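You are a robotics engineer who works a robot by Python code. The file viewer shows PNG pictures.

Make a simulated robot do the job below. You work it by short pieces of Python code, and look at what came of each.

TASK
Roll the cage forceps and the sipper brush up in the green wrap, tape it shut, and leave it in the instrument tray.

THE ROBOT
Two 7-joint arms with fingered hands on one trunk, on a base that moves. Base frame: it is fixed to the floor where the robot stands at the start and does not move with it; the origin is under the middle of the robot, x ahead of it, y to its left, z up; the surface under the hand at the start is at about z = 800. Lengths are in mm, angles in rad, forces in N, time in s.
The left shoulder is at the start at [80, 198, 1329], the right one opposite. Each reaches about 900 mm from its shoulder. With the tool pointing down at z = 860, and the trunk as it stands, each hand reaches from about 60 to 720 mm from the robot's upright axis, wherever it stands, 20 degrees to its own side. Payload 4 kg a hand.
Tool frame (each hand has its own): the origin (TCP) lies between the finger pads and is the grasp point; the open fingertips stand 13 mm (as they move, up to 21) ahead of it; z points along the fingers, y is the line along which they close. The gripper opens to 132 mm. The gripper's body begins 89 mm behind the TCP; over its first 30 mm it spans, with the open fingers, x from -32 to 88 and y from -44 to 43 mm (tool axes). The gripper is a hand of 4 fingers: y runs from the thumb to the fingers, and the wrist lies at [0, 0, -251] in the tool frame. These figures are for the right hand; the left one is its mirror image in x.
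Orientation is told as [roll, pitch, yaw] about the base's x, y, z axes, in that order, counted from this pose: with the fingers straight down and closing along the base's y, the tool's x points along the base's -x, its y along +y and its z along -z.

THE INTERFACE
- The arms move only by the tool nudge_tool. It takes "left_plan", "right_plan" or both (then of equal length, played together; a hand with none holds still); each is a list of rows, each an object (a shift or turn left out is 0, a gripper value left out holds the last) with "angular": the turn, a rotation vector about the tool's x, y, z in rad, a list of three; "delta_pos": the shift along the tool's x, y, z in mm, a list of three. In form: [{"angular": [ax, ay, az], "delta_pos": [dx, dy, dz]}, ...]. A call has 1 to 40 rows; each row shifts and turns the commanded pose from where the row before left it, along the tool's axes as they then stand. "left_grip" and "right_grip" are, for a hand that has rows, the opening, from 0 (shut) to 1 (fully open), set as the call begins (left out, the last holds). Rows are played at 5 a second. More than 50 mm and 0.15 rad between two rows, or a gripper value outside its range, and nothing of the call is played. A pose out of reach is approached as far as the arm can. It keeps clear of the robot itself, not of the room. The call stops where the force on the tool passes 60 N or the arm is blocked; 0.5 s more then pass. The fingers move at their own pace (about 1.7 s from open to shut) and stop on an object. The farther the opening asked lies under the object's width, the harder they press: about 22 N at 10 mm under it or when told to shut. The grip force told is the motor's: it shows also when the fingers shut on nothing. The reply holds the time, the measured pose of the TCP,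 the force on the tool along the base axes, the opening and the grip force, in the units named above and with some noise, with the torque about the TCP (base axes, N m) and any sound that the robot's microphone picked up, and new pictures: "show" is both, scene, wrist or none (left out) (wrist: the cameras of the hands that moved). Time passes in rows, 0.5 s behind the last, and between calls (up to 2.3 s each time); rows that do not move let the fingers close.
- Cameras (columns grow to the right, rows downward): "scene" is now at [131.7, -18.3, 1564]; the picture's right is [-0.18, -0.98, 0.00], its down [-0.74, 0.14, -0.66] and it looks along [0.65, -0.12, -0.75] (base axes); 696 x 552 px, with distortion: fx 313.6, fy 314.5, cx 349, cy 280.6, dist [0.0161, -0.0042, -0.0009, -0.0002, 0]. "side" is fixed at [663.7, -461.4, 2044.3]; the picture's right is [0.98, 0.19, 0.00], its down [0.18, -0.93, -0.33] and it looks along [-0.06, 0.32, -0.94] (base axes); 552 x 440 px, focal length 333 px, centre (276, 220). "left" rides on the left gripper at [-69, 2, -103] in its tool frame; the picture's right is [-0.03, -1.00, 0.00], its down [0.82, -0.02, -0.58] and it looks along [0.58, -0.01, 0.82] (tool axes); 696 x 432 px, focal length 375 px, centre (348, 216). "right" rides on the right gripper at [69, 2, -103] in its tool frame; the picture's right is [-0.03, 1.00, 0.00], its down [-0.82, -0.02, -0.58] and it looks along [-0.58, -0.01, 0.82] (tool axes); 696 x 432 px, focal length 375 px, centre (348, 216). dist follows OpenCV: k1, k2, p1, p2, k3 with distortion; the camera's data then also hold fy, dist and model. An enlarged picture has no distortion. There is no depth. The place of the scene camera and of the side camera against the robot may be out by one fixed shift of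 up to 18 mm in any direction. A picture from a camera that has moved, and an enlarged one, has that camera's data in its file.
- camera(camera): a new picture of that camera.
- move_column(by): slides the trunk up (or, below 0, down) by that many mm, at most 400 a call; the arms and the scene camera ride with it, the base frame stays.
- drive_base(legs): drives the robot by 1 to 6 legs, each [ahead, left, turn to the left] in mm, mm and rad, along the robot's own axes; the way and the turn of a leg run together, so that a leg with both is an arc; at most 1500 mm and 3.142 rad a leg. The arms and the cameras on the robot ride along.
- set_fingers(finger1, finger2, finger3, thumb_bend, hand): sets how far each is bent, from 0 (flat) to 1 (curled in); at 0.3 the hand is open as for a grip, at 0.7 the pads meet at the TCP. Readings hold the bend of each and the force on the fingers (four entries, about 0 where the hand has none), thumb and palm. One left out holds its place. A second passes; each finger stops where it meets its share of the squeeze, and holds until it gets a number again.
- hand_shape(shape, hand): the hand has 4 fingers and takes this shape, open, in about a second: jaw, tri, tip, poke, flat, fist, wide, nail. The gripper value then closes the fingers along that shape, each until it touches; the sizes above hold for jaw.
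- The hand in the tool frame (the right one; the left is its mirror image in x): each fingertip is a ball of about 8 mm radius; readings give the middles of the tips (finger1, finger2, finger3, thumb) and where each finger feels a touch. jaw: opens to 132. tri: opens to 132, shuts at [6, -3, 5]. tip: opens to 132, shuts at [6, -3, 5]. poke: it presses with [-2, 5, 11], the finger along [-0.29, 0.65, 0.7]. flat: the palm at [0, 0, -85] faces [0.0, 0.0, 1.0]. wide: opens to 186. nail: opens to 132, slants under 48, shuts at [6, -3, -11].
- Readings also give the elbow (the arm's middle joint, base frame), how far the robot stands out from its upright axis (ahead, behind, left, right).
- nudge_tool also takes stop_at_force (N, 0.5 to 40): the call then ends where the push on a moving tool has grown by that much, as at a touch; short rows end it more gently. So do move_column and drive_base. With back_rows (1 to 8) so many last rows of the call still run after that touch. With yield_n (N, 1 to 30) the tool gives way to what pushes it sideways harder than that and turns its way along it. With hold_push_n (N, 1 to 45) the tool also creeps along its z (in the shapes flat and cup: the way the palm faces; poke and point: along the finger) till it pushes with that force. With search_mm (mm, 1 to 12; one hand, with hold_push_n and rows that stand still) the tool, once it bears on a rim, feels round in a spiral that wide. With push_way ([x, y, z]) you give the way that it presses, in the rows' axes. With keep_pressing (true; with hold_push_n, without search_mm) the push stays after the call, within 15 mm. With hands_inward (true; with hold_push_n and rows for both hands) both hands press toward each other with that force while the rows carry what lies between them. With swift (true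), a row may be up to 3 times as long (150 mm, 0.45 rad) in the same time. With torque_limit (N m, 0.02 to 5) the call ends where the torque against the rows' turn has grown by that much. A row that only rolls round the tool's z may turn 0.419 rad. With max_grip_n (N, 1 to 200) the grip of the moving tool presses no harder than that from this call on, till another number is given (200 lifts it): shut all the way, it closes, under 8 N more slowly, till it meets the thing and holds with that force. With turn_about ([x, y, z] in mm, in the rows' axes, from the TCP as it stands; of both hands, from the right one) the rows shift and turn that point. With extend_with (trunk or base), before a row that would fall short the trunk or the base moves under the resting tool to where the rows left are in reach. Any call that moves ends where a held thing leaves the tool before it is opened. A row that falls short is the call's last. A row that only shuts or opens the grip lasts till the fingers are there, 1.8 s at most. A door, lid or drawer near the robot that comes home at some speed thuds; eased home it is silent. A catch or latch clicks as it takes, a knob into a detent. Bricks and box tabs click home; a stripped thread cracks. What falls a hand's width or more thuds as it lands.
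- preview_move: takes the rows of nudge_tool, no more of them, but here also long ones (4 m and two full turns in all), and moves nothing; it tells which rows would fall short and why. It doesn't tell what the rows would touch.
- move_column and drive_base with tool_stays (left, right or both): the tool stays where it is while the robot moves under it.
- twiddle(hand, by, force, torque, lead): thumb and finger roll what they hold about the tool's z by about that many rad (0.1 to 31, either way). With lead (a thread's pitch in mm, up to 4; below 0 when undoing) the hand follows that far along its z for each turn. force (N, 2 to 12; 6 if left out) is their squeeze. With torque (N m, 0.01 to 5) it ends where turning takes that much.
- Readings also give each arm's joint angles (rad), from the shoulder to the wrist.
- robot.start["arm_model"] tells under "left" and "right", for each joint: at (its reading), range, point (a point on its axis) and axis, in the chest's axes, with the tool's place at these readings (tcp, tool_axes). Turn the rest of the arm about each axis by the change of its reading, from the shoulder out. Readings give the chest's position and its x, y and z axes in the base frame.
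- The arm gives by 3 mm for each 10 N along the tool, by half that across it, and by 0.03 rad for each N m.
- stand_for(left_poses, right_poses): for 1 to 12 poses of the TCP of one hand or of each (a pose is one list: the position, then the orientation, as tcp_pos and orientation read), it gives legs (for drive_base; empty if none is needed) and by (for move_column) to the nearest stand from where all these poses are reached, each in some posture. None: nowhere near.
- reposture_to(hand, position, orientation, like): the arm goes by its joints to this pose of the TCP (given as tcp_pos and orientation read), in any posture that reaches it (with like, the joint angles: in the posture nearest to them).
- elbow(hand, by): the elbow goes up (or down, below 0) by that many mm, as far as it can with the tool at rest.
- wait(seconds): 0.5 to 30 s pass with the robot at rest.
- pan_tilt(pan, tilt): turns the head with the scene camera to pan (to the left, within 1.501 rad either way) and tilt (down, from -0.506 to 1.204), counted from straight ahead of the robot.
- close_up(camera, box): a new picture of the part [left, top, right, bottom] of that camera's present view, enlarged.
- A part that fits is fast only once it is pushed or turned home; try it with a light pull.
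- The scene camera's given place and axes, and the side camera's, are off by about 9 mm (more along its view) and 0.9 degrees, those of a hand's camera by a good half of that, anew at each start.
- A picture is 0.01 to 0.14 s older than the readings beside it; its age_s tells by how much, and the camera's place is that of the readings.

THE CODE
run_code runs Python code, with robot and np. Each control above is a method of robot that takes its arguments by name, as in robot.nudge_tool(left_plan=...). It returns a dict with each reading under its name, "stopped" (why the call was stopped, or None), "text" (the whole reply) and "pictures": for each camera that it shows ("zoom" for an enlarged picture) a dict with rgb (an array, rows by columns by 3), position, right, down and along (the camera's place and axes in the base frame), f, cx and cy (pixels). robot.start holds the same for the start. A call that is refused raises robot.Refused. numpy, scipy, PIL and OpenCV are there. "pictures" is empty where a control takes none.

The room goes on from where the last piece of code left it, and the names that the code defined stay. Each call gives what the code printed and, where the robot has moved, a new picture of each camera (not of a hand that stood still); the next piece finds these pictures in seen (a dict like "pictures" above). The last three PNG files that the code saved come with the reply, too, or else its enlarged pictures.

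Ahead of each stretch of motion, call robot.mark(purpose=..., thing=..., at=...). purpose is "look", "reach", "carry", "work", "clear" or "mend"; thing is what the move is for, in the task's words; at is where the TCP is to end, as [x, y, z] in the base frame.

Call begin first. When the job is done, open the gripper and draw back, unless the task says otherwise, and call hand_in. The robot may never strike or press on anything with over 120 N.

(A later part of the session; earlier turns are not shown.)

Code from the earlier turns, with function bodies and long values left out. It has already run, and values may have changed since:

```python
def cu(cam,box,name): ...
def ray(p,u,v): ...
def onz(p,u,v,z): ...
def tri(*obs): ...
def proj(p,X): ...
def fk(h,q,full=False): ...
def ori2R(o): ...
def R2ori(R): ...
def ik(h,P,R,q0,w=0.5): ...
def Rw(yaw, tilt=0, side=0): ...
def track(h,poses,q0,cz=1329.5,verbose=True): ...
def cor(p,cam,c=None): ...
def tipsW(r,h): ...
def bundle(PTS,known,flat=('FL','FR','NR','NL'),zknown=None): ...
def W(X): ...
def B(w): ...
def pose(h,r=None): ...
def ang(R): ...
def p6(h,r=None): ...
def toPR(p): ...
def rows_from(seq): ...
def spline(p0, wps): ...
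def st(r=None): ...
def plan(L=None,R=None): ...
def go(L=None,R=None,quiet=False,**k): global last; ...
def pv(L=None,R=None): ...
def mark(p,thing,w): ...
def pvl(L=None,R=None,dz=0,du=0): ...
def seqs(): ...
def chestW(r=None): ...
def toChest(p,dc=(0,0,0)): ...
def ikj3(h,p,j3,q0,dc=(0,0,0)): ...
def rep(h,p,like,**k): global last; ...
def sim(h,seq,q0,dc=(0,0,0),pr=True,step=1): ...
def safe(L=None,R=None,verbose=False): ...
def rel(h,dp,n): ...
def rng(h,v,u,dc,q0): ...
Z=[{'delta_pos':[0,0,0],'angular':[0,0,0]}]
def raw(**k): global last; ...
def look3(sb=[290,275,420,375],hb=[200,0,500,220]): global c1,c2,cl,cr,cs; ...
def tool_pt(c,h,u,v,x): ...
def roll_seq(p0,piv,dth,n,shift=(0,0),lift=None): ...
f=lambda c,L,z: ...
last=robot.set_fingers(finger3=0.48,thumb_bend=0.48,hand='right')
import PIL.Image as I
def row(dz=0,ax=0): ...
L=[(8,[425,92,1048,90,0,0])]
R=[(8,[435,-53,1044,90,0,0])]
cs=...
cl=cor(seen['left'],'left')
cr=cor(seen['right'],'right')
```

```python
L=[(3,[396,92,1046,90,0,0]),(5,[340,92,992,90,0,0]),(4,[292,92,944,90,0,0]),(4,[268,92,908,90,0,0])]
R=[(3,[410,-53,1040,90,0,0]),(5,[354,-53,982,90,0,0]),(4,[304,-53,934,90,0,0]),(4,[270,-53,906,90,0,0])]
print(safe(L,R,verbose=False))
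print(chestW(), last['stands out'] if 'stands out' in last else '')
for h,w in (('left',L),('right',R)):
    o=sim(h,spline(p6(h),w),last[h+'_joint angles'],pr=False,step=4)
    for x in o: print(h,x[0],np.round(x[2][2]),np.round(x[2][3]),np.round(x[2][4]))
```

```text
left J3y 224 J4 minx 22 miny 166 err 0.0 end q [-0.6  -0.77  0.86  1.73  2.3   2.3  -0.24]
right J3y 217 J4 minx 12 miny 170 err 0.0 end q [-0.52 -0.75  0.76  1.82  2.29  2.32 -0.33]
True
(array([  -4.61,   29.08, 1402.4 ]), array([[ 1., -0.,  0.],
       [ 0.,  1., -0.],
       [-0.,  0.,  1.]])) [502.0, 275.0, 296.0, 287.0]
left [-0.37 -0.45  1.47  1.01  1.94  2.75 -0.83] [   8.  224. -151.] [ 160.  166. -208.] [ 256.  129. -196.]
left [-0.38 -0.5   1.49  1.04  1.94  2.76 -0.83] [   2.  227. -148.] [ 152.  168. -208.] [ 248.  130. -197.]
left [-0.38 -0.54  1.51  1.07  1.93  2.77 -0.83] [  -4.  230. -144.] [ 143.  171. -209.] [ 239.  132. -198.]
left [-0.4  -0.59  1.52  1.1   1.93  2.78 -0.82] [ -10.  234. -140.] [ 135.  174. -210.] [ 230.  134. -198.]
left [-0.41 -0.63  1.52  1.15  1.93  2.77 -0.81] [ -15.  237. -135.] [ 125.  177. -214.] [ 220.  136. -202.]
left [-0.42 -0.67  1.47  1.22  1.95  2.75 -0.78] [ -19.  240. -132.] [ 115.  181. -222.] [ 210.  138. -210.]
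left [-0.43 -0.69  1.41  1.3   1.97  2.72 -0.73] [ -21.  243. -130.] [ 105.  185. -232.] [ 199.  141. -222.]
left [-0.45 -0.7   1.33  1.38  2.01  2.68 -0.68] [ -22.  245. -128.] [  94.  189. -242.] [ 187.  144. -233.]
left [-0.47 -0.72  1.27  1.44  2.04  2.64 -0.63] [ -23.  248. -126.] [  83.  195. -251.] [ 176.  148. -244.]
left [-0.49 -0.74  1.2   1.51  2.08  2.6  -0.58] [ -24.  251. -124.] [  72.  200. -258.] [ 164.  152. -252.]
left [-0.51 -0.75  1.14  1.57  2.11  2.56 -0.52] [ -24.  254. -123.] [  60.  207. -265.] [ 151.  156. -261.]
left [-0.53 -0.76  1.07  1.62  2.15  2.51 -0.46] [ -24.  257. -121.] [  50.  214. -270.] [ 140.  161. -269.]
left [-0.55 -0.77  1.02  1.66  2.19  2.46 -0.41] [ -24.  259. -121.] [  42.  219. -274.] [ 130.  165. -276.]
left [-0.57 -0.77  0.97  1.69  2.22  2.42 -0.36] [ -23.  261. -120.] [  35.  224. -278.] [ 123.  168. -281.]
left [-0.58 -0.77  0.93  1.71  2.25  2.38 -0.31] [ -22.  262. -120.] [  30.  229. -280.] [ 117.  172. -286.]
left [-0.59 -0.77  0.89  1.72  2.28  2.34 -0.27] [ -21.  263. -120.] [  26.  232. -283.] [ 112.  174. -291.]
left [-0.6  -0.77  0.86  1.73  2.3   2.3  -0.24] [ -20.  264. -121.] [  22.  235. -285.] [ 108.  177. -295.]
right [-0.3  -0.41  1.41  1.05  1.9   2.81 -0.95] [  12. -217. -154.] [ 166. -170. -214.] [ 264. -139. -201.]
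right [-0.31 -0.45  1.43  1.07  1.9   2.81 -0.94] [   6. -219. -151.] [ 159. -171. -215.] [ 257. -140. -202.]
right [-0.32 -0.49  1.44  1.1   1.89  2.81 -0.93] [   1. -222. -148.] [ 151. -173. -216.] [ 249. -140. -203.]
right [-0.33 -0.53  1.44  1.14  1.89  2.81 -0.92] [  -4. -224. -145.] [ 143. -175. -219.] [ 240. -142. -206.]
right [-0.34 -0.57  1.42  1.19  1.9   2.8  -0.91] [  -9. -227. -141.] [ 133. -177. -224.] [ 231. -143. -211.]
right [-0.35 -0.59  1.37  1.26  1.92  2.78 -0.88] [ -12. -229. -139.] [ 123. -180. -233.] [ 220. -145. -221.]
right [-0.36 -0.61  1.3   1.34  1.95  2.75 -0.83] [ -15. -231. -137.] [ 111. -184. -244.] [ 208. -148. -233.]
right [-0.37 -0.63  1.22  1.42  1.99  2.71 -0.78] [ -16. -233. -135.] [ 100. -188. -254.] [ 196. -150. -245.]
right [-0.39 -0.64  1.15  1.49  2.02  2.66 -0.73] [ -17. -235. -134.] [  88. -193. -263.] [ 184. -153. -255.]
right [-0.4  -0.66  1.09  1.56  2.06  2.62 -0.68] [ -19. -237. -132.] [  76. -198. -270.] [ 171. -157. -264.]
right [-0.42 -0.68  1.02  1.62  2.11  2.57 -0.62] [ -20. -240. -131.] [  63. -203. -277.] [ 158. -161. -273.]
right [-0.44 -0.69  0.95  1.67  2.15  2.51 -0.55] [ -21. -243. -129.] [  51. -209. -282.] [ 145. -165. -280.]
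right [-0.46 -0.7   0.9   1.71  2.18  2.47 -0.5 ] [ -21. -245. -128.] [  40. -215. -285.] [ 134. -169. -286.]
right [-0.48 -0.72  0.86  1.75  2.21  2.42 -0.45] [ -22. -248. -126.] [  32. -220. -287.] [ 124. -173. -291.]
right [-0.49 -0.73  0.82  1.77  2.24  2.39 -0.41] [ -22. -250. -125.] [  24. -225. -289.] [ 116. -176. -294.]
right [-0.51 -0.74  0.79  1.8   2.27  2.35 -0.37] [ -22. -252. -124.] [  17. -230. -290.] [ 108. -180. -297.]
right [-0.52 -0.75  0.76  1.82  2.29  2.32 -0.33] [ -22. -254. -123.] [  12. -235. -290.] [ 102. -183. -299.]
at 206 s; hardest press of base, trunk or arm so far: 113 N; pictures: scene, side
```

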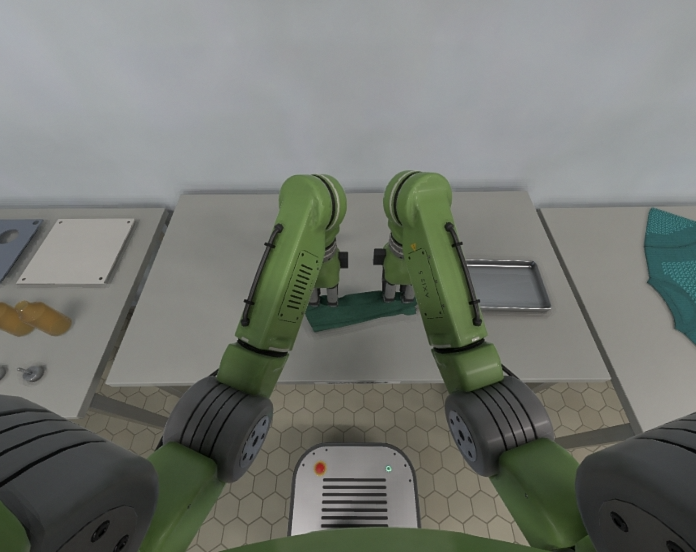

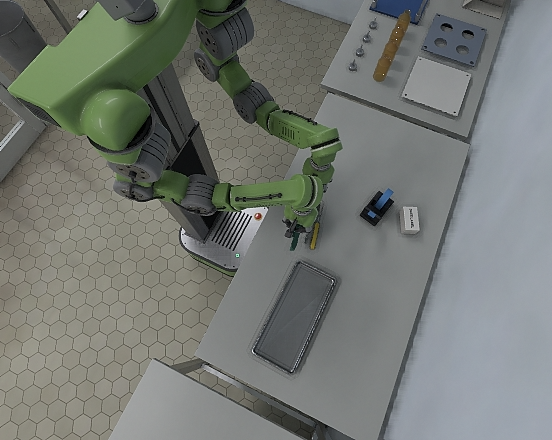

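```python
mark('mend','green wrap',[268,92,908])
go(L,R)
cs=cor(cu('scene',[285,290,435,400],'a'),'scene')
```

```text
t 210.6 stopped None
l [268.85  91.66 908.2   90.18  -0.06  -0.4 ] F [ 0.41  0.42 -0.7 ] w 0.0 g 14.0 ff [0.0, 0.0, 0.0, 0.2, 0.1, 0.0]
   tips [[260.3, 109.7, 902.1], [260.5, 73.2, 901.6], [274.5, 73.3, 902.1], [276.0, 109.7, 902.5]] tz 6.1
r [270.71 -52.46 903.5   90.18  -0.17  -0.06] F [ 0.01 -0.82 -0.1 ] w 0.1 g 14.4 ff [0.0, 0.0, 0.1, 0.0, 0.0, 0.0]
   tips [[262.4, -70.7, 897.2], [264.1, -34.4, 898.0], [277.2, -34.0, 896.7], [276.9, -70.8, 896.7]] tz 6.4
["left joints allow a turn about the tool's z of: [2.967, -3.491]", "right joints allow a turn about the tool's z of: [3.491, -2.793]", 'hardest press of base, trunk or arm so far: 113 N', 'stops so far: 3']
at 211 s; hardest press of base, trunk or arm so far: 113 N; pictures: scene, right, left, side, a.png
```

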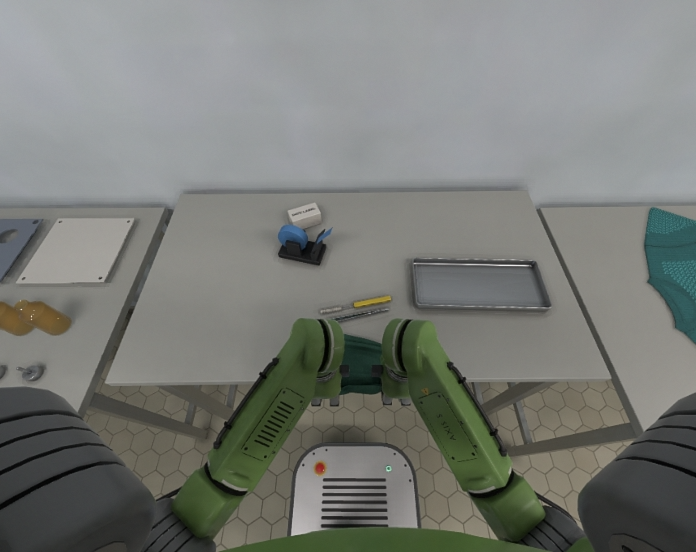

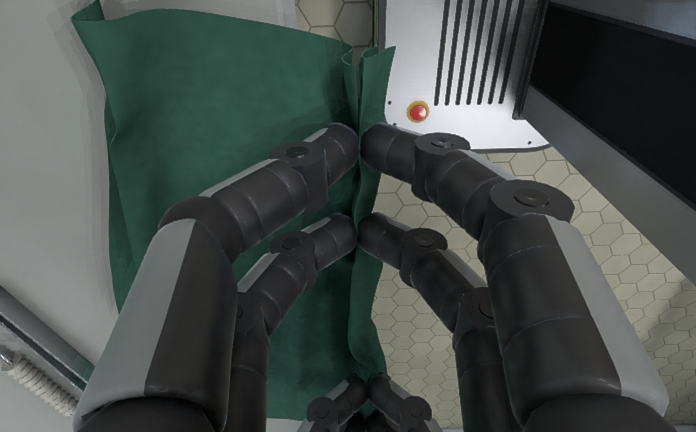

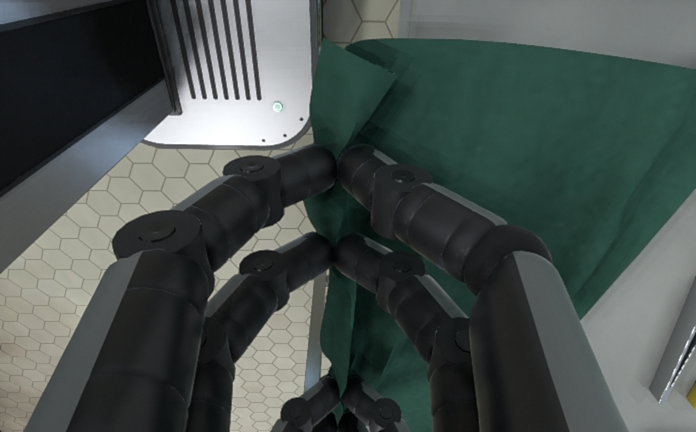

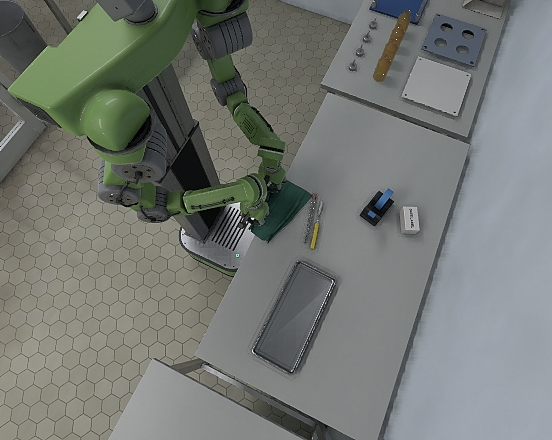

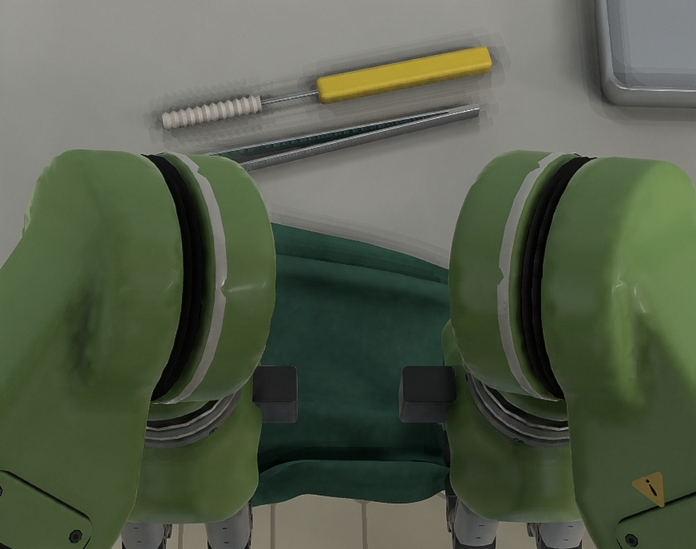

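```python
c2=cor(cu('right',[30,0,330,200],'c'),'right')
cd=cor(cu('side',[245,172,325,252],'a'),'side')
c1=cor(cu('left',[396,20,696,340],'b'),'left')
```

```text
at 211 s; hardest press of base, trunk or arm so far: 113 N; pictures: c.png, a.png, b.png
```

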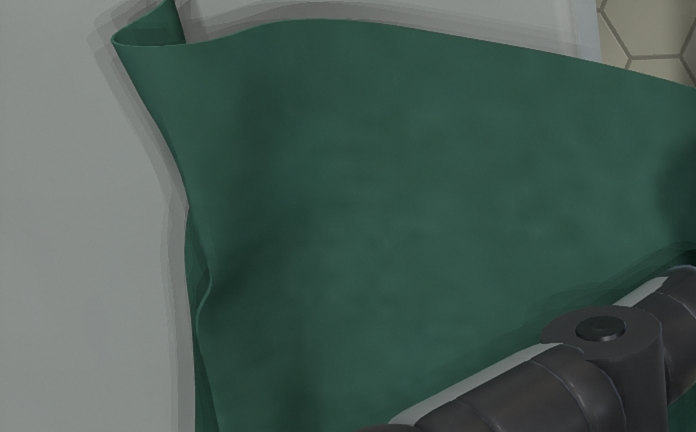

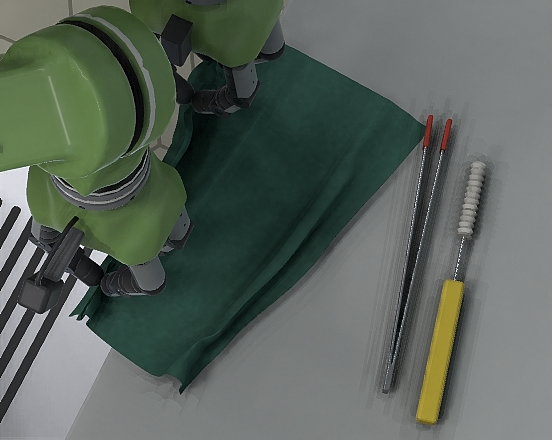

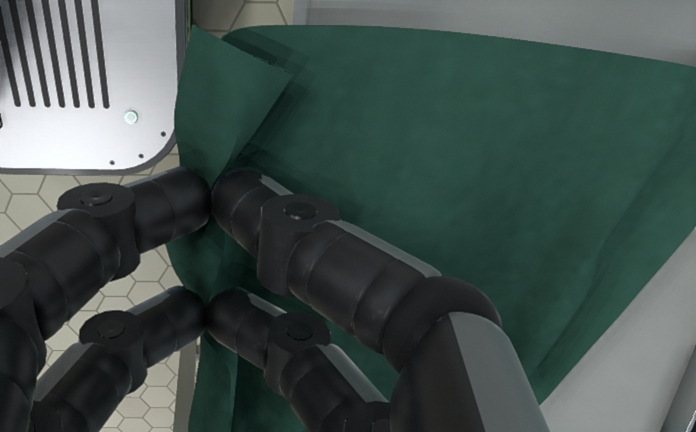

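```python
c2=cor(cu('right',[60,70,220,230],'c'),'right')
cd=cor(cu('side',[262,212,302,247],'a'),'side')
c3=cor(cu('right',[60,170,260,340],'b'),'right')
cr=cor(seen['right'],'right')
print(f(cr,[(78,18),(100,0),(105,20),(105,95),(116,135),(110,150),(120,215),(113,280),(118,310)],886))
print(f(cor(seen['side'],'side'),[(311,196),(271,243),(267,240),(251,232)],882))
```

```text
[[354.0, -110.0], [345.0, -115.0], [346.0, -110.0], [355.0, -87.0], [357.0, -73.0], [362.0, -67.0], [369.0, -37.0], [388.0, 1.0], [394.0, 22.0]]
[[414.0, 127.0], [358.0, -107.0], [340.0, -103.0], [273.0, -101.0]]
at 211 s; hardest press of base, trunk or arm so far: 113 N; pictures: c.png, a.png, b.png
```

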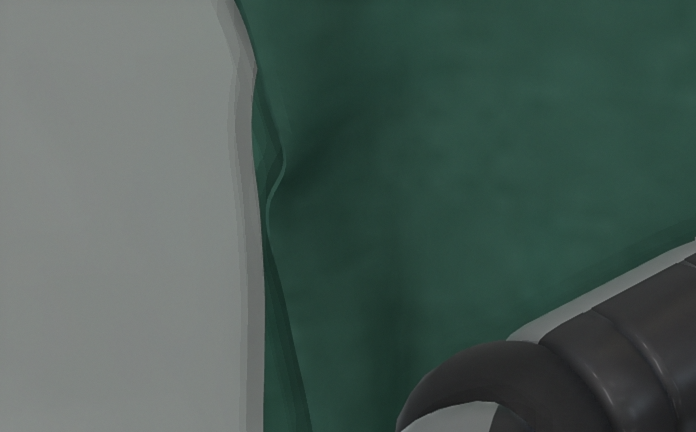

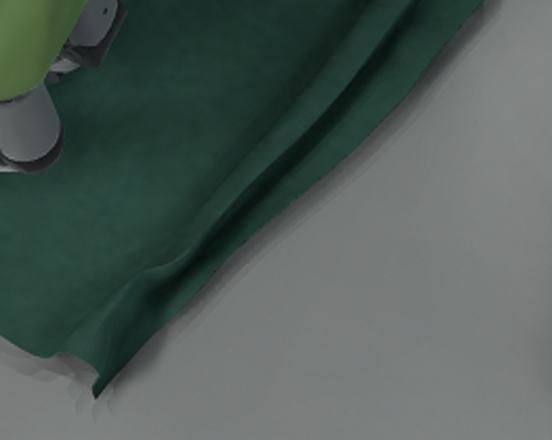

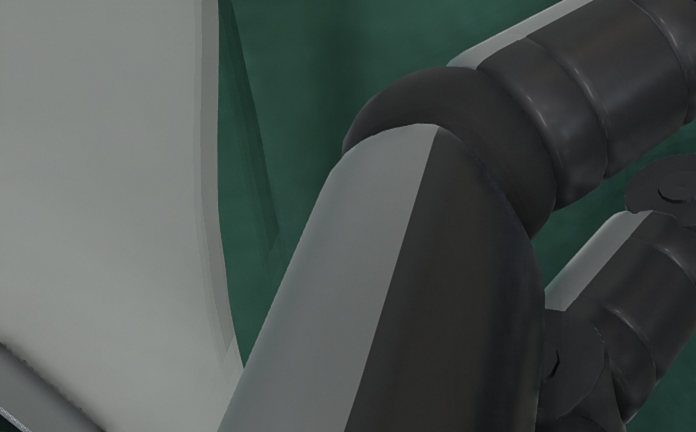

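```python
cs=cor(cu('scene',[285,290,435,400],'a'),'scene')
print('far edge',f(cs,[(274,224),(330,234),(400,252),(448,270)],882),'forceps near arm',f(cs,[(250,170),(360,141),(478,117)],881))
L=[(3,[266,92,910,90,0,0]),(3,[278,90,932,90,0,0]),(6,[385,60,928,90,-3,0]),(3,[402,55,903,90,-4,0])]
print(safe(L,None))
```

```text
far edge [[405.0, 57.0], [399.0, 27.0], [389.0, -10.0], [379.0, -35.0]] forceps near arm [[437.0, 71.0], [455.0, 10.0], [470.0, -57.0]]
left J3y 227 J4 minx 20 miny 173 err 0.0 end q [-0.5  -0.36  0.86  1.31  2.34  2.19 -0.28]
True
at 211 s; hardest press of base, trunk or arm so far: 113 N; pictures: scene, side, a.png
```

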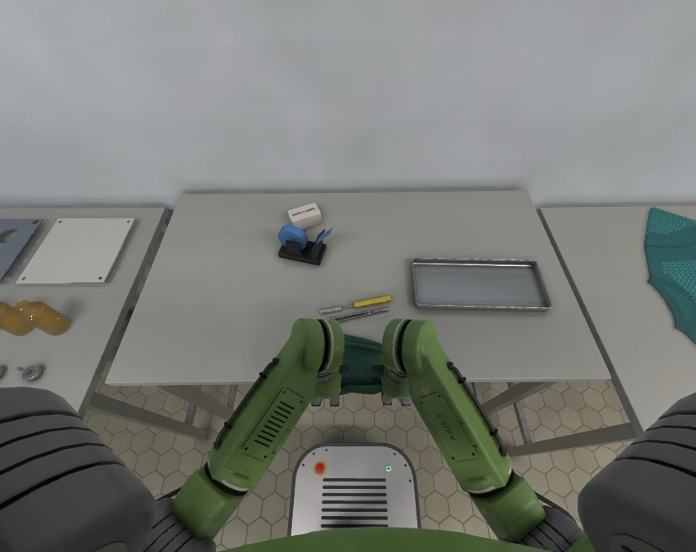

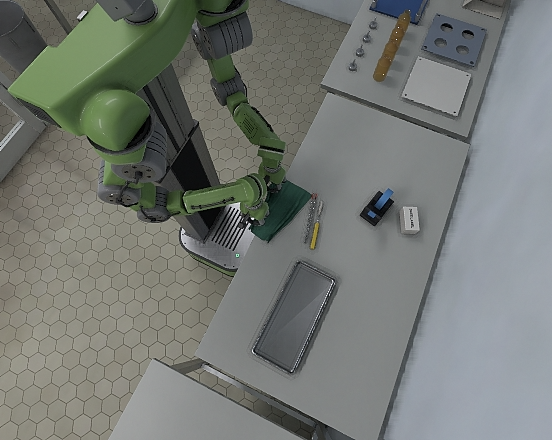

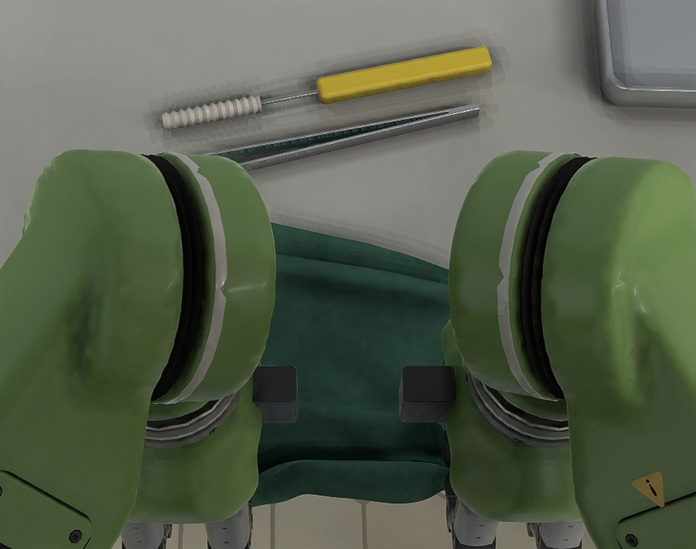

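```python
L=[(3,[266,92,910,90,0,0]),(3,[278,90,932,90,0,0]),(6,[388,60,928,90,-3,0]),(3,[405,55,898,90,-3,0])]
mark('mend','green wrap',[405,55,895])
go(L,None,left_grip=0.18,quiet=True)
go(rel('left',[0,0,-6,0,0,0],3),None,stop_at_force=3)
cs=cor(cu('scene',[285,290,435,420],'a'),'scene')
```

```text
t 215.9 stopped stopped in row 3 (left hand): the force on the tool changed by as much as was asked; the commanded pose now lies on the row's line, as far along as the tool got
l [405.7   53.78 896.4   89.71  -2.87   0.22] F [0.53 0.35 0.4 ] w 23.8 g 0.1 ff [0.1, 0.1, 0.0, 0.0, 0.0, 0.0]
   tips [[385.6, 71.7, 890.5], [385.9, 35.3, 890.5], [426.7, 35.7, 892.7], [424.8, 71.4, 892.5]] tz 4.8
r [271.27 -52.63 903.3   90.18  -0.17  -0.06] F [-0.68 -0.18  0.2 ] w 0.1 g 14.2 ff [0.1, 0.1, 0.0, 0.0, 0.0, 0.0]
   tips [[262.9, -70.9, 897.0], [264.6, -34.6, 897.8], [277.7, -34.2, 896.5], [277.4, -70.9, 896.5]] tz 6.4
["left joints allow a turn about the tool's z of: [2.793, -3.316]", 'hardest press of base, trunk or arm so far: 113 N', 'stops so far: 3', "stopped in row 3 (left hand): the force on the tool changed by as much as was asked; the commanded pose now lies on the row's line, as far along as the tool got"]
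at 216 s; hardest press of base, trunk or arm so far: 113 N; pictures: scene, left, side, a.png
```

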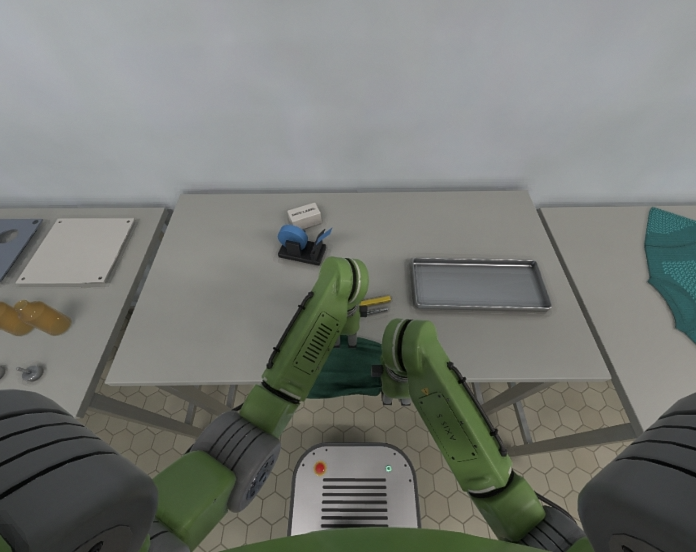

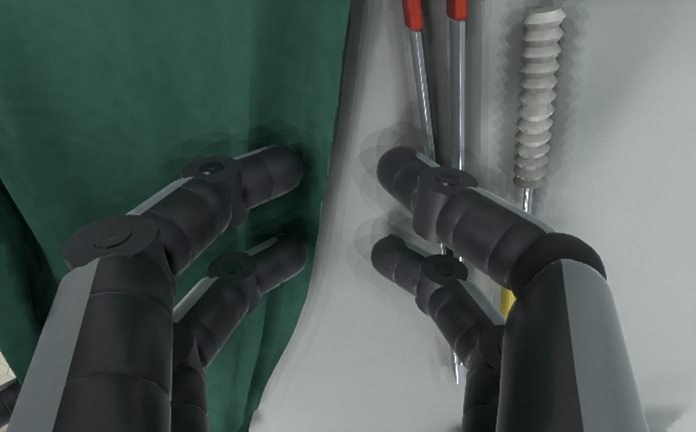

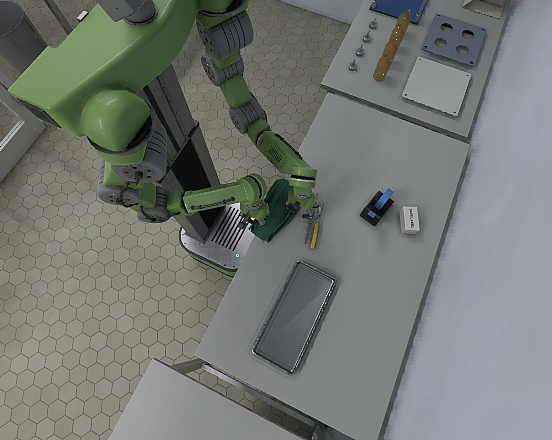

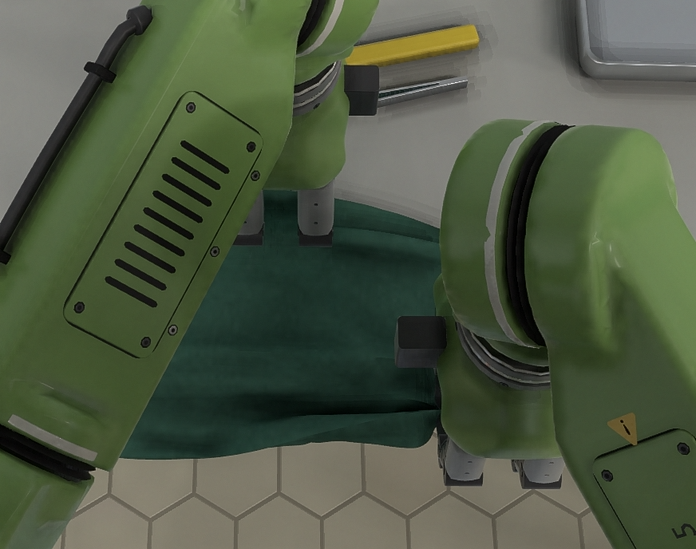

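```python
raw(left_plan=[row(1.5)]+Z*2,hold_push_n=4,keep_pressing=True)
R=[(4,[268,-53,906,90,0,0]),(3,[278,-58,932,90,0,0]),(4,[335,-78,928,90,-2,0]),(2,[345,-81,912,90,-3,0])]
if safe(None,R):
    mark('mend','green wrap',[345,-81,896])
    go(None,R,right_grip=0.18)
    cs=cor(cu('scene',[285,290,435,420],'a'),'scene')
```

```text
t 217.1 stopped None
l [405.75  54.   896.1   89.72  -2.87   0.16] F [-0.91 -0.86  4.5 ] w 23.9 g 0.1 ff [0.1, 0.0, 0.0, 0.0, 0.0, 0.1]
   tips [[385.6, 71.9, 890.1], [387.1, 35.7, 890.0], [426.8, 35.9, 892.4], [424.9, 71.6, 892.2]] tz 4.9
r [270.85 -52.63 903.4   90.18  -0.17  -0.06] F [ 0.09  0.44 -1.  ] w 0.1 g 13.8 ff [0.0, 0.1, 0.0, 0.0, 0.0, 0.0]
   tips [[262.5, -70.9, 897.1], [264.2, -34.6, 897.9], [277.3, -34.2, 896.6], [277.0, -70.9, 896.6]] tz 6.4
["left joints allow a turn about the tool's z of: [2.793, -3.316]", 'hardest press of base, trunk or arm so far: 113 N', 'stops so far: 3']
right J3y 224 J4 minx 13 miny 205 err 0.0 end q [-0.32 -0.53  0.67  1.76  2.24  2.37 -0.57]
t 220.4 stopped None
l [406.01  54.17 896.3   89.77  -2.87   0.22] F [ 0.15 -0.17  3.1 ] w 24.9 g 0.1 ff [0.0, 0.0, 0.1, 0.0, 0.0, 0.0]
   tips [[385.9, 72.1, 890.4], [384.8, 36.8, 890.1], [427.1, 36.1, 892.6], [425.1, 71.8, 892.4]] tz 4.9
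r [343.29 -82.15 911.6   89.5   -3.21  -0.03] F [0.36 0.2  0.7 ] w 25.7 g 0.0 ff [0.0, 0.1, 0.0, 0.0, 0.0, 0.0]
   tips [[323.7, -100.4, 904.9], [324.2, -63.3, 905.5], [364.3, -64.5, 907.6], [363.6, -100.9, 907.6]] tz 5.2
["right joints allow a turn about the tool's z of: [3.665, -2.618]", 'hardest press of base, trunk or arm so far: 113 N', 'stops so far: 3']
at 221 s; hardest press of base, trunk or arm so far: 113 N; pictures: scene, right, side, a.png
```

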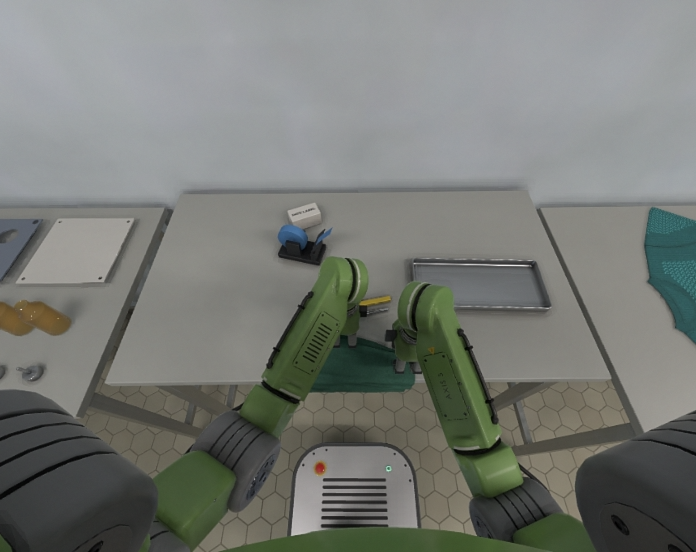

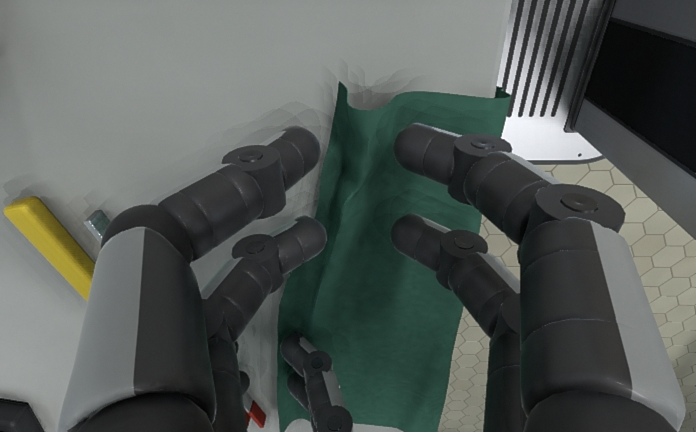

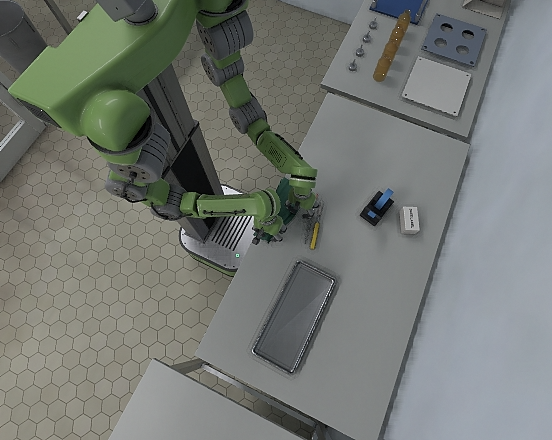

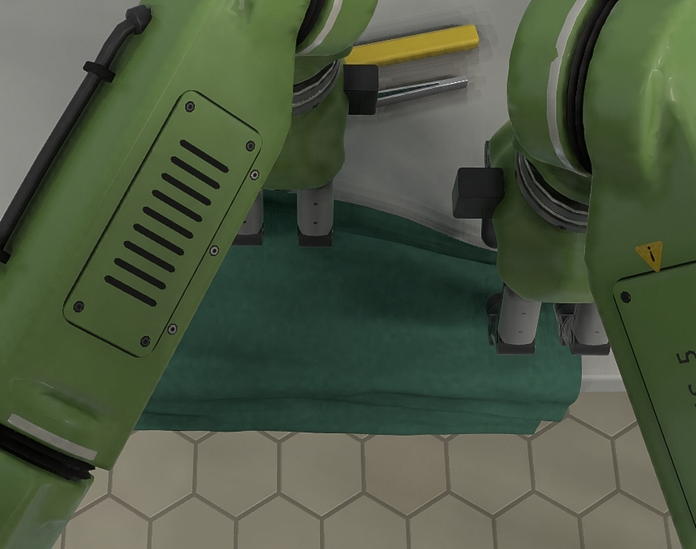

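```python
c2=cor(cu('right',[250,70,490,270],'c'),'right')
cr=cor(seen['right'],'right')
print('edge',f(cr,[(341,84),(333,130),(320,190),(300,255),(282,300)],883),'side',f(cr,[(400,93),(495,97)],882),'crest',f(cr,[(360,108),(365,165),(345,195),(325,260),(315,320)],892))
```

```text
edge [[350.0, -114.0], [354.0, -96.0], [362.0, -68.0], [375.0, -30.0], [389.0, 4.0]] side [[329.0, -110.0], [294.0, -108.0]] crest [[343.0, -108.0], [342.0, -85.0], [350.0, -71.0], [361.0, -35.0], [370.0, 9.0]]
at 221 s; hardest press of base, trunk or arm so far: 113 N; pictures: c.png
```

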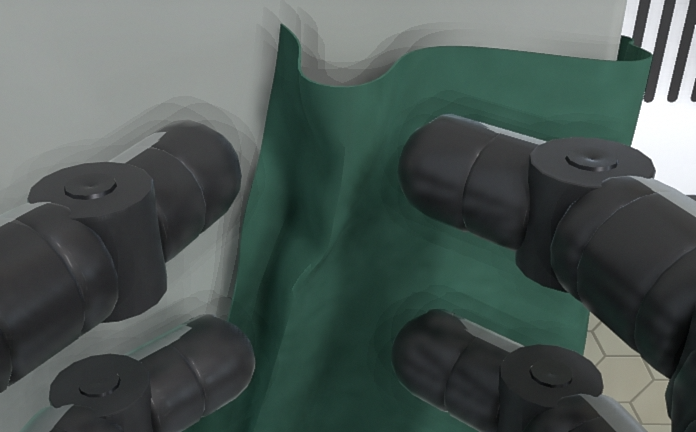

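```python
R=[(3,[341,-58,908,74,0,0]),(2,[340.5,-57,897,74,0,0])]
if safe(None,R):
    go(None,R,quiet=True)
    raw(right_plan=[row(2.0),row(1.5),row(1.0)]+Z*2,hold_push_n=10)
    c2=cor(cu('right',[250,70,490,290],'c'),'right')
```

```text
right J3y 224 J4 minx 50 miny 200 err 0.0 end q [-0.39 -0.44  0.59  1.73  2.23  2.41 -0.25]
t 223.7 stopped None
l [404.92  54.82 895.5   89.71  -2.87   0.27] F [0.13 1.48 4.4 ] w 23.7 g 0.0 ff [0.0, 0.0, 0.1, 0.0, 0.1, 0.0]
   tips [[386.0, 72.0, 890.0], [385.5, 36.7, 888.6], [425.9, 36.7, 891.8], [424.0, 72.4, 891.6]] tz 5.0
r [343.34 -56.3  892.1   74.54  -0.26  -0.13] F [-0.53 -0.76 10.6 ] w 17.8 g 1.4 ff [0.1, 0.0, 0.0, 0.0, 1.2, 0.0]
   tips [[326.5, -70.2, 888.8], [336.6, -35.8, 888.6], [359.3, -42.7, 888.9], [350.8, -78.6, 889.0]] tz 3.3
["right joints allow a turn about the tool's z of: [3.316, -2.967]", 'hardest press of base, trunk or arm so far: 113 N', 'stops so far: 3']
at 224 s; hardest press of base, trunk or arm so far: 113 N; pictures: scene, right, side, c.png
```

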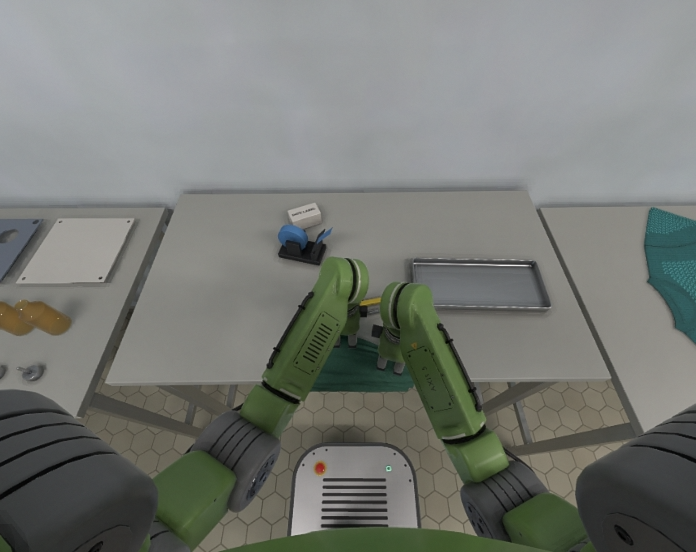

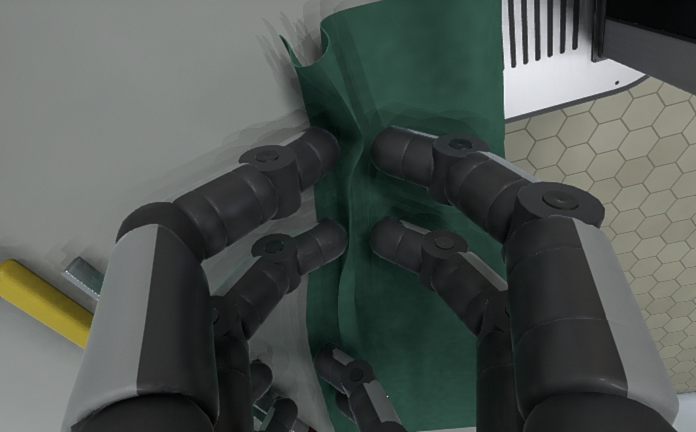

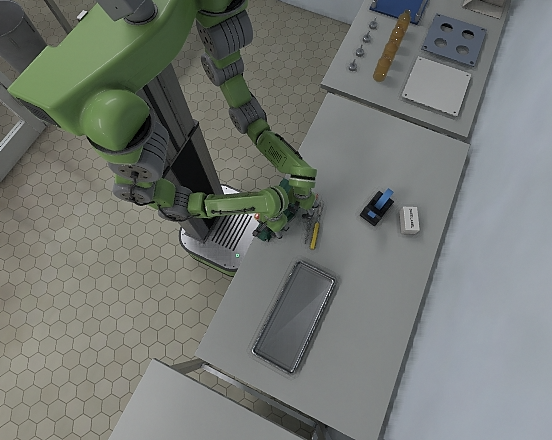

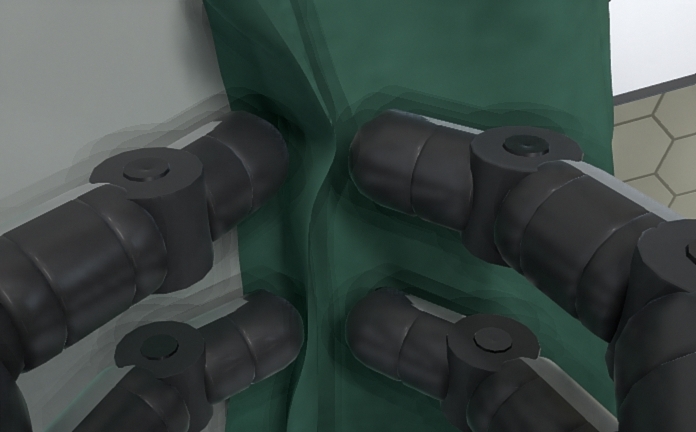

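```python
rows=[{'delta_pos':[0,-6,0],'angular':[0,0,0]}]*4+Z*4
raw(right_plan=rows,right_grip=0.56,hold_push_n=10)
c2=cor(cu('right',[150,40,560,300],'c'),'right')
```

```text
t 226.1 stopped None
l [404.94  54.72 895.7   89.72  -2.87   0.16] F [-0.68 -0.18  3.4 ] w 24.3 g 0.0 ff [0.0, 0.0, 0.1, 0.1, 0.1, 0.0]
   tips [[385.4, 72.2, 889.5], [385.0, 37.3, 890.1], [426.0, 36.6, 892.0], [424.0, 72.3, 891.8]] tz 4.8
r [366.8  -62.97 895.6   74.6    0.15   0.1 ] F [-0.51  0.38 10.1 ] w 79.5 g 0.2 ff [0.0, 0.0, 4.8, 0.0, 0.1, 0.1]
   tips [[314.8, -67.0, 890.7], [324.3, -32.8, 890.8], [419.6, -58.8, 890.5], [405.3, -93.7, 889.9]] tz 5.1
["right joints allow a turn about the tool's z of: [3.316, -2.967]", 'hardest press of base, trunk or arm so far: 113 N', 'stops so far: 3']
at 226 s; hardest press of base, trunk or arm so far: 113 N; pictures: scene, right, side, c.png
```

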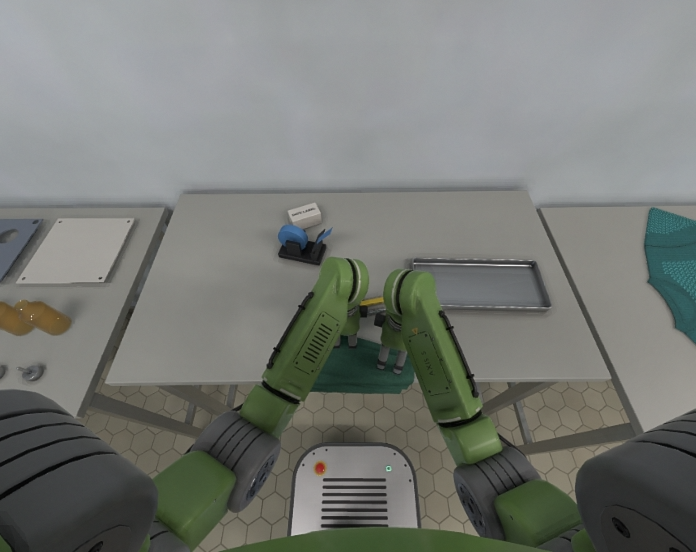

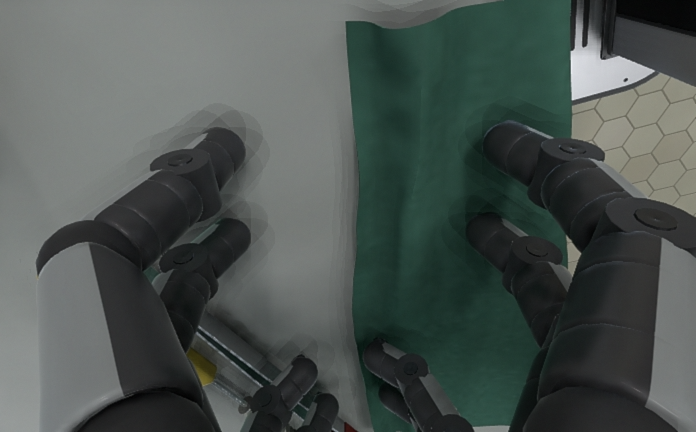

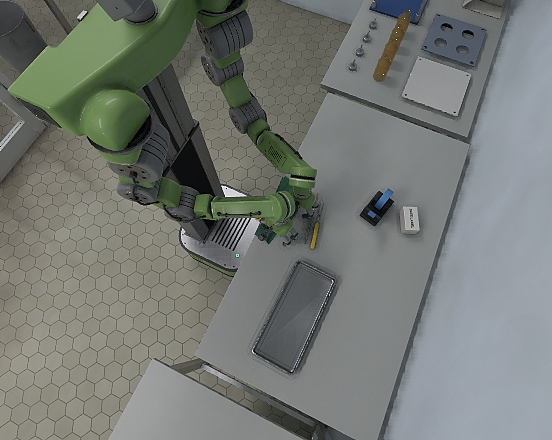

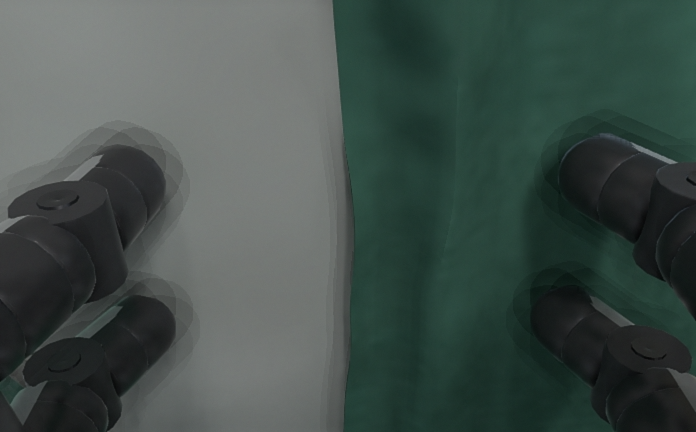

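```python
cr=cor(seen['right'],'right')
print('edge',f(cr,[(346,22),(352,110),(358,190),(353,280),(360,370),(372,425)],882),'side',f(cr,[(346,22),(440,17),(495,2)],882))
r=robot.camera(camera='left');cl=cor(r['pictures']['left'],'left');I.fromarray(cl['rgb']).save('b.png')
```

```text
edge [[354.0, -115.0], [360.0, -90.0], [367.0, -59.0], [383.0, -13.0], [400.0, 58.0], [410.0, 125.0]] side [[354.0, -115.0], [328.0, -109.0], [313.0, -108.0]]
at 228 s; hardest press of base, trunk or arm so far: 113 N; pictures: b.png
```

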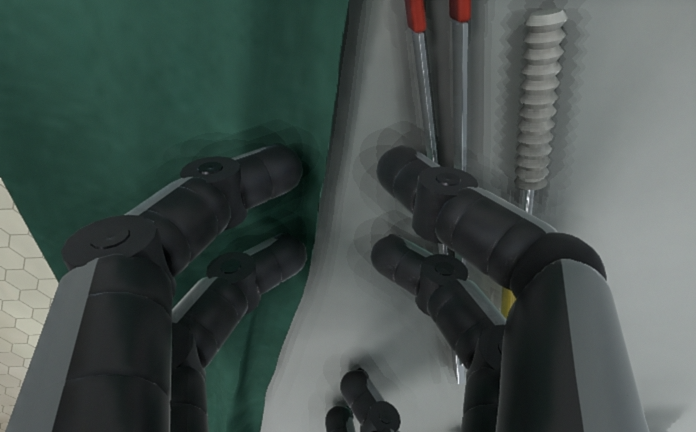

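```python
R=[(2,[367,-64,910,75,-1,0]),(3,[365,-85,910,77,-4,0]),(2,[365,-86,896,77,-4,0])]
if safe(None,R):
    go(None,R,right_grip=0.06,quiet=True)
    raw(right_plan=[row(1.5),row(0.5)]+Z*1,hold_push_n=3.5)
    L=[(4,[415,60,895,90,-4,0]),(6,[455,75,895,90,-4,0]),(9,[515,75,895,90,-4,0])]
    R=[(4,[392,-83,895,81,-4,0]),(6,[452,-68,895,89,-4,0]),(9,[518,-68,895,90,-4,0])]
    print(safe(L,R))
```

```text
right J3y 217 J4 minx 63 miny 193 err 0.0 end q [-0.29 -0.43  0.56  1.75  2.29  2.28 -0.32]
t 231.0 stopped None
l [405.55  54.36 895.5   89.77  -2.92   0.33] F [0.72 0.81 5.2 ] w 23.7 g 0.1 ff [0.0, 0.0, 0.1, 0.0, 0.1, 0.1]
   tips [[386.0, 71.9, 889.3], [386.3, 36.1, 888.9], [426.6, 36.3, 891.8], [424.6, 72.0, 891.7]] tz 5.1
r [364.78 -84.49 893.6   76.76  -4.24  -0.23] F [0.38 0.51 3.9 ] w 5.0 g 0.7 ff [0.0, 0.0, 0.1, 0.0, 1.1, 0.0]
   tips [[355.1, -101.2, 890.6], [361.8, -65.6, 889.6], [376.3, -70.0, 889.2], [369.6, -104.3, 889.2]] tz 4.0
["right joints allow a turn about the tool's z of: [3.316, -2.793]", 'hardest press of base, trunk or arm so far: 113 N', 'stops so far: 3']
left J3y 196 J4 minx 128 miny 149 err 0.0 end q [-0.34  0.04  0.68  1.    2.43  2.04 -0.35]
right J3y 193 J4 minx 63 miny 166 err 0.0 end q [-0.23  0.1   0.45  1.25  2.38  2.15 -0.52]
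False
at 231 s; hardest press of base, trunk or arm so far: 113 N; pictures: scene, right, side
```

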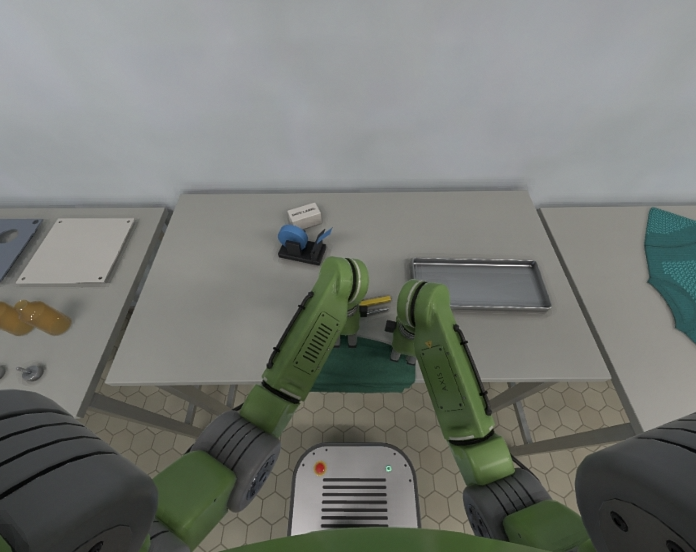

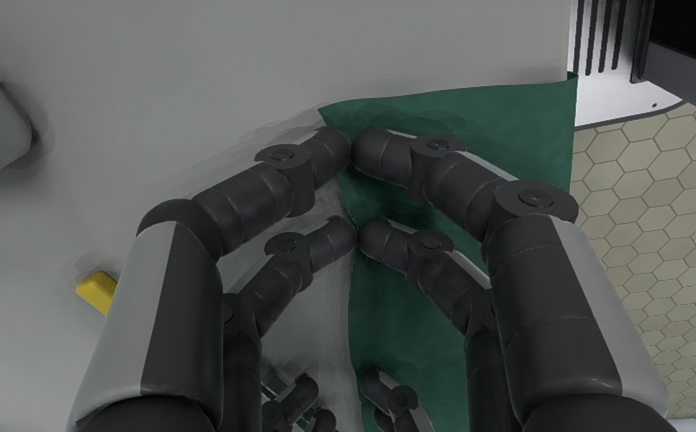

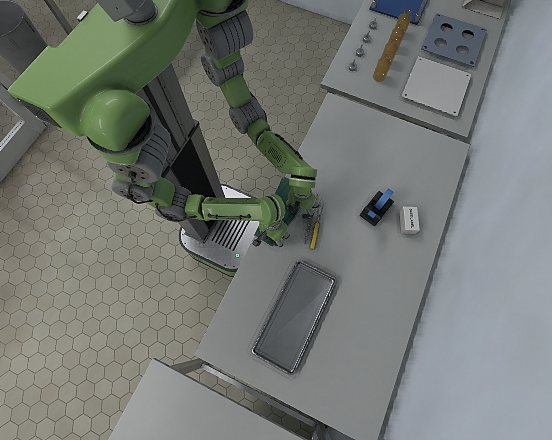

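```python
def safe(L=None,R=None,verbose=False):
    ok=True
    for h,w,sg in (('left',L,1),('right',R,-1)):
        if w is None: continue
        o=sim(h,spline(p6(h),w),last[h+'_joint angles'],pr=verbose,step=4)
        J3=np.array([x[2][2] for x in o]);J4=np.array([x[2][3] for x in o])
        m=min((J3[:,1]*sg).min()-150,min([j[1]*sg-150 if j[0]<170 else 99 for j in J4]))
        e=max(x[1] for x in o)
        print(h,'J3y %.0f margin %.0f err %.1f'%((J3[:,1]*sg).min(),m,e),'end q',o[-1][0])
        ok&=(m>0 and e<1.5)
    t=robot.preview_move(**plan(L,R))['text']
    if 'fall short' in t: print(t);ok=False
    return ok
L=[(4,[414,60,895,90,-5,0]),(6,[455,75,895,90,-5,0]),(9,[514,75,895,90,-5,0])]
R=[(4,[396,-83,894.5,81,-5,0]),(6,[458,-68,894.5,89,-5,0]),(9,[522,-68,894.5,90,-5,0])]
if safe(L,R):
    mark('mend','green wrap',[514,75,895])
    go(L,R,left_grip=0.11,right_grip=0.11,hold_push_n=3.5)
    cs=cor(cu('scene',[290,255,440,385],'a'),'scene')
```

```text
left J3y 197 margin 11 err 0.0 end q [-0.35  0.02  0.69  1.03  2.43  2.03 -0.34]
right J3y 193 margin 24 err 0.0 end q [-0.23  0.1   0.44  1.25  2.39  2.12 -0.5 ]
t 235.4 stopped None
l [513.4   75.15 896.5   89.91  -4.98  -0.12] F [ 0.4  -0.72  4.1 ] w 14.7 g 0.0 ff [0.0, 0.1, 0.0, 0.1, 0.2, 0.0]
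   tips [[499.5, 93.6, 889.4], [498.9, 56.7, 890.6], [528.6, 57.6, 892.7], [529.1, 93.6, 893.0]] tz 5.1
r [520.73 -67.75 895.8   90.01  -4.53   0.06] F [-0.02 -0.32  0.6 ] w 13.8 g 0.1 ff [0.0, 0.1, 0.0, 0.0, 0.0, 0.1]
   tips [[506.5, -85.8, 890.3], [506.0, -49.3, 889.3], [536.3, -49.6, 892.0], [536.6, -86.5, 892.6]] tz 4.8
["left joints allow a turn about the tool's z of: [2.793, -3.316]", "right joints allow a turn about the tool's z of: [3.491, -2.618]", 'hardest press of base, trunk or arm so far: 113 N', 'stops so far: 3']
at 236 s; hardest press of base, trunk or arm so far: 113 N; pictures: scene, right, left, side, a.png
```

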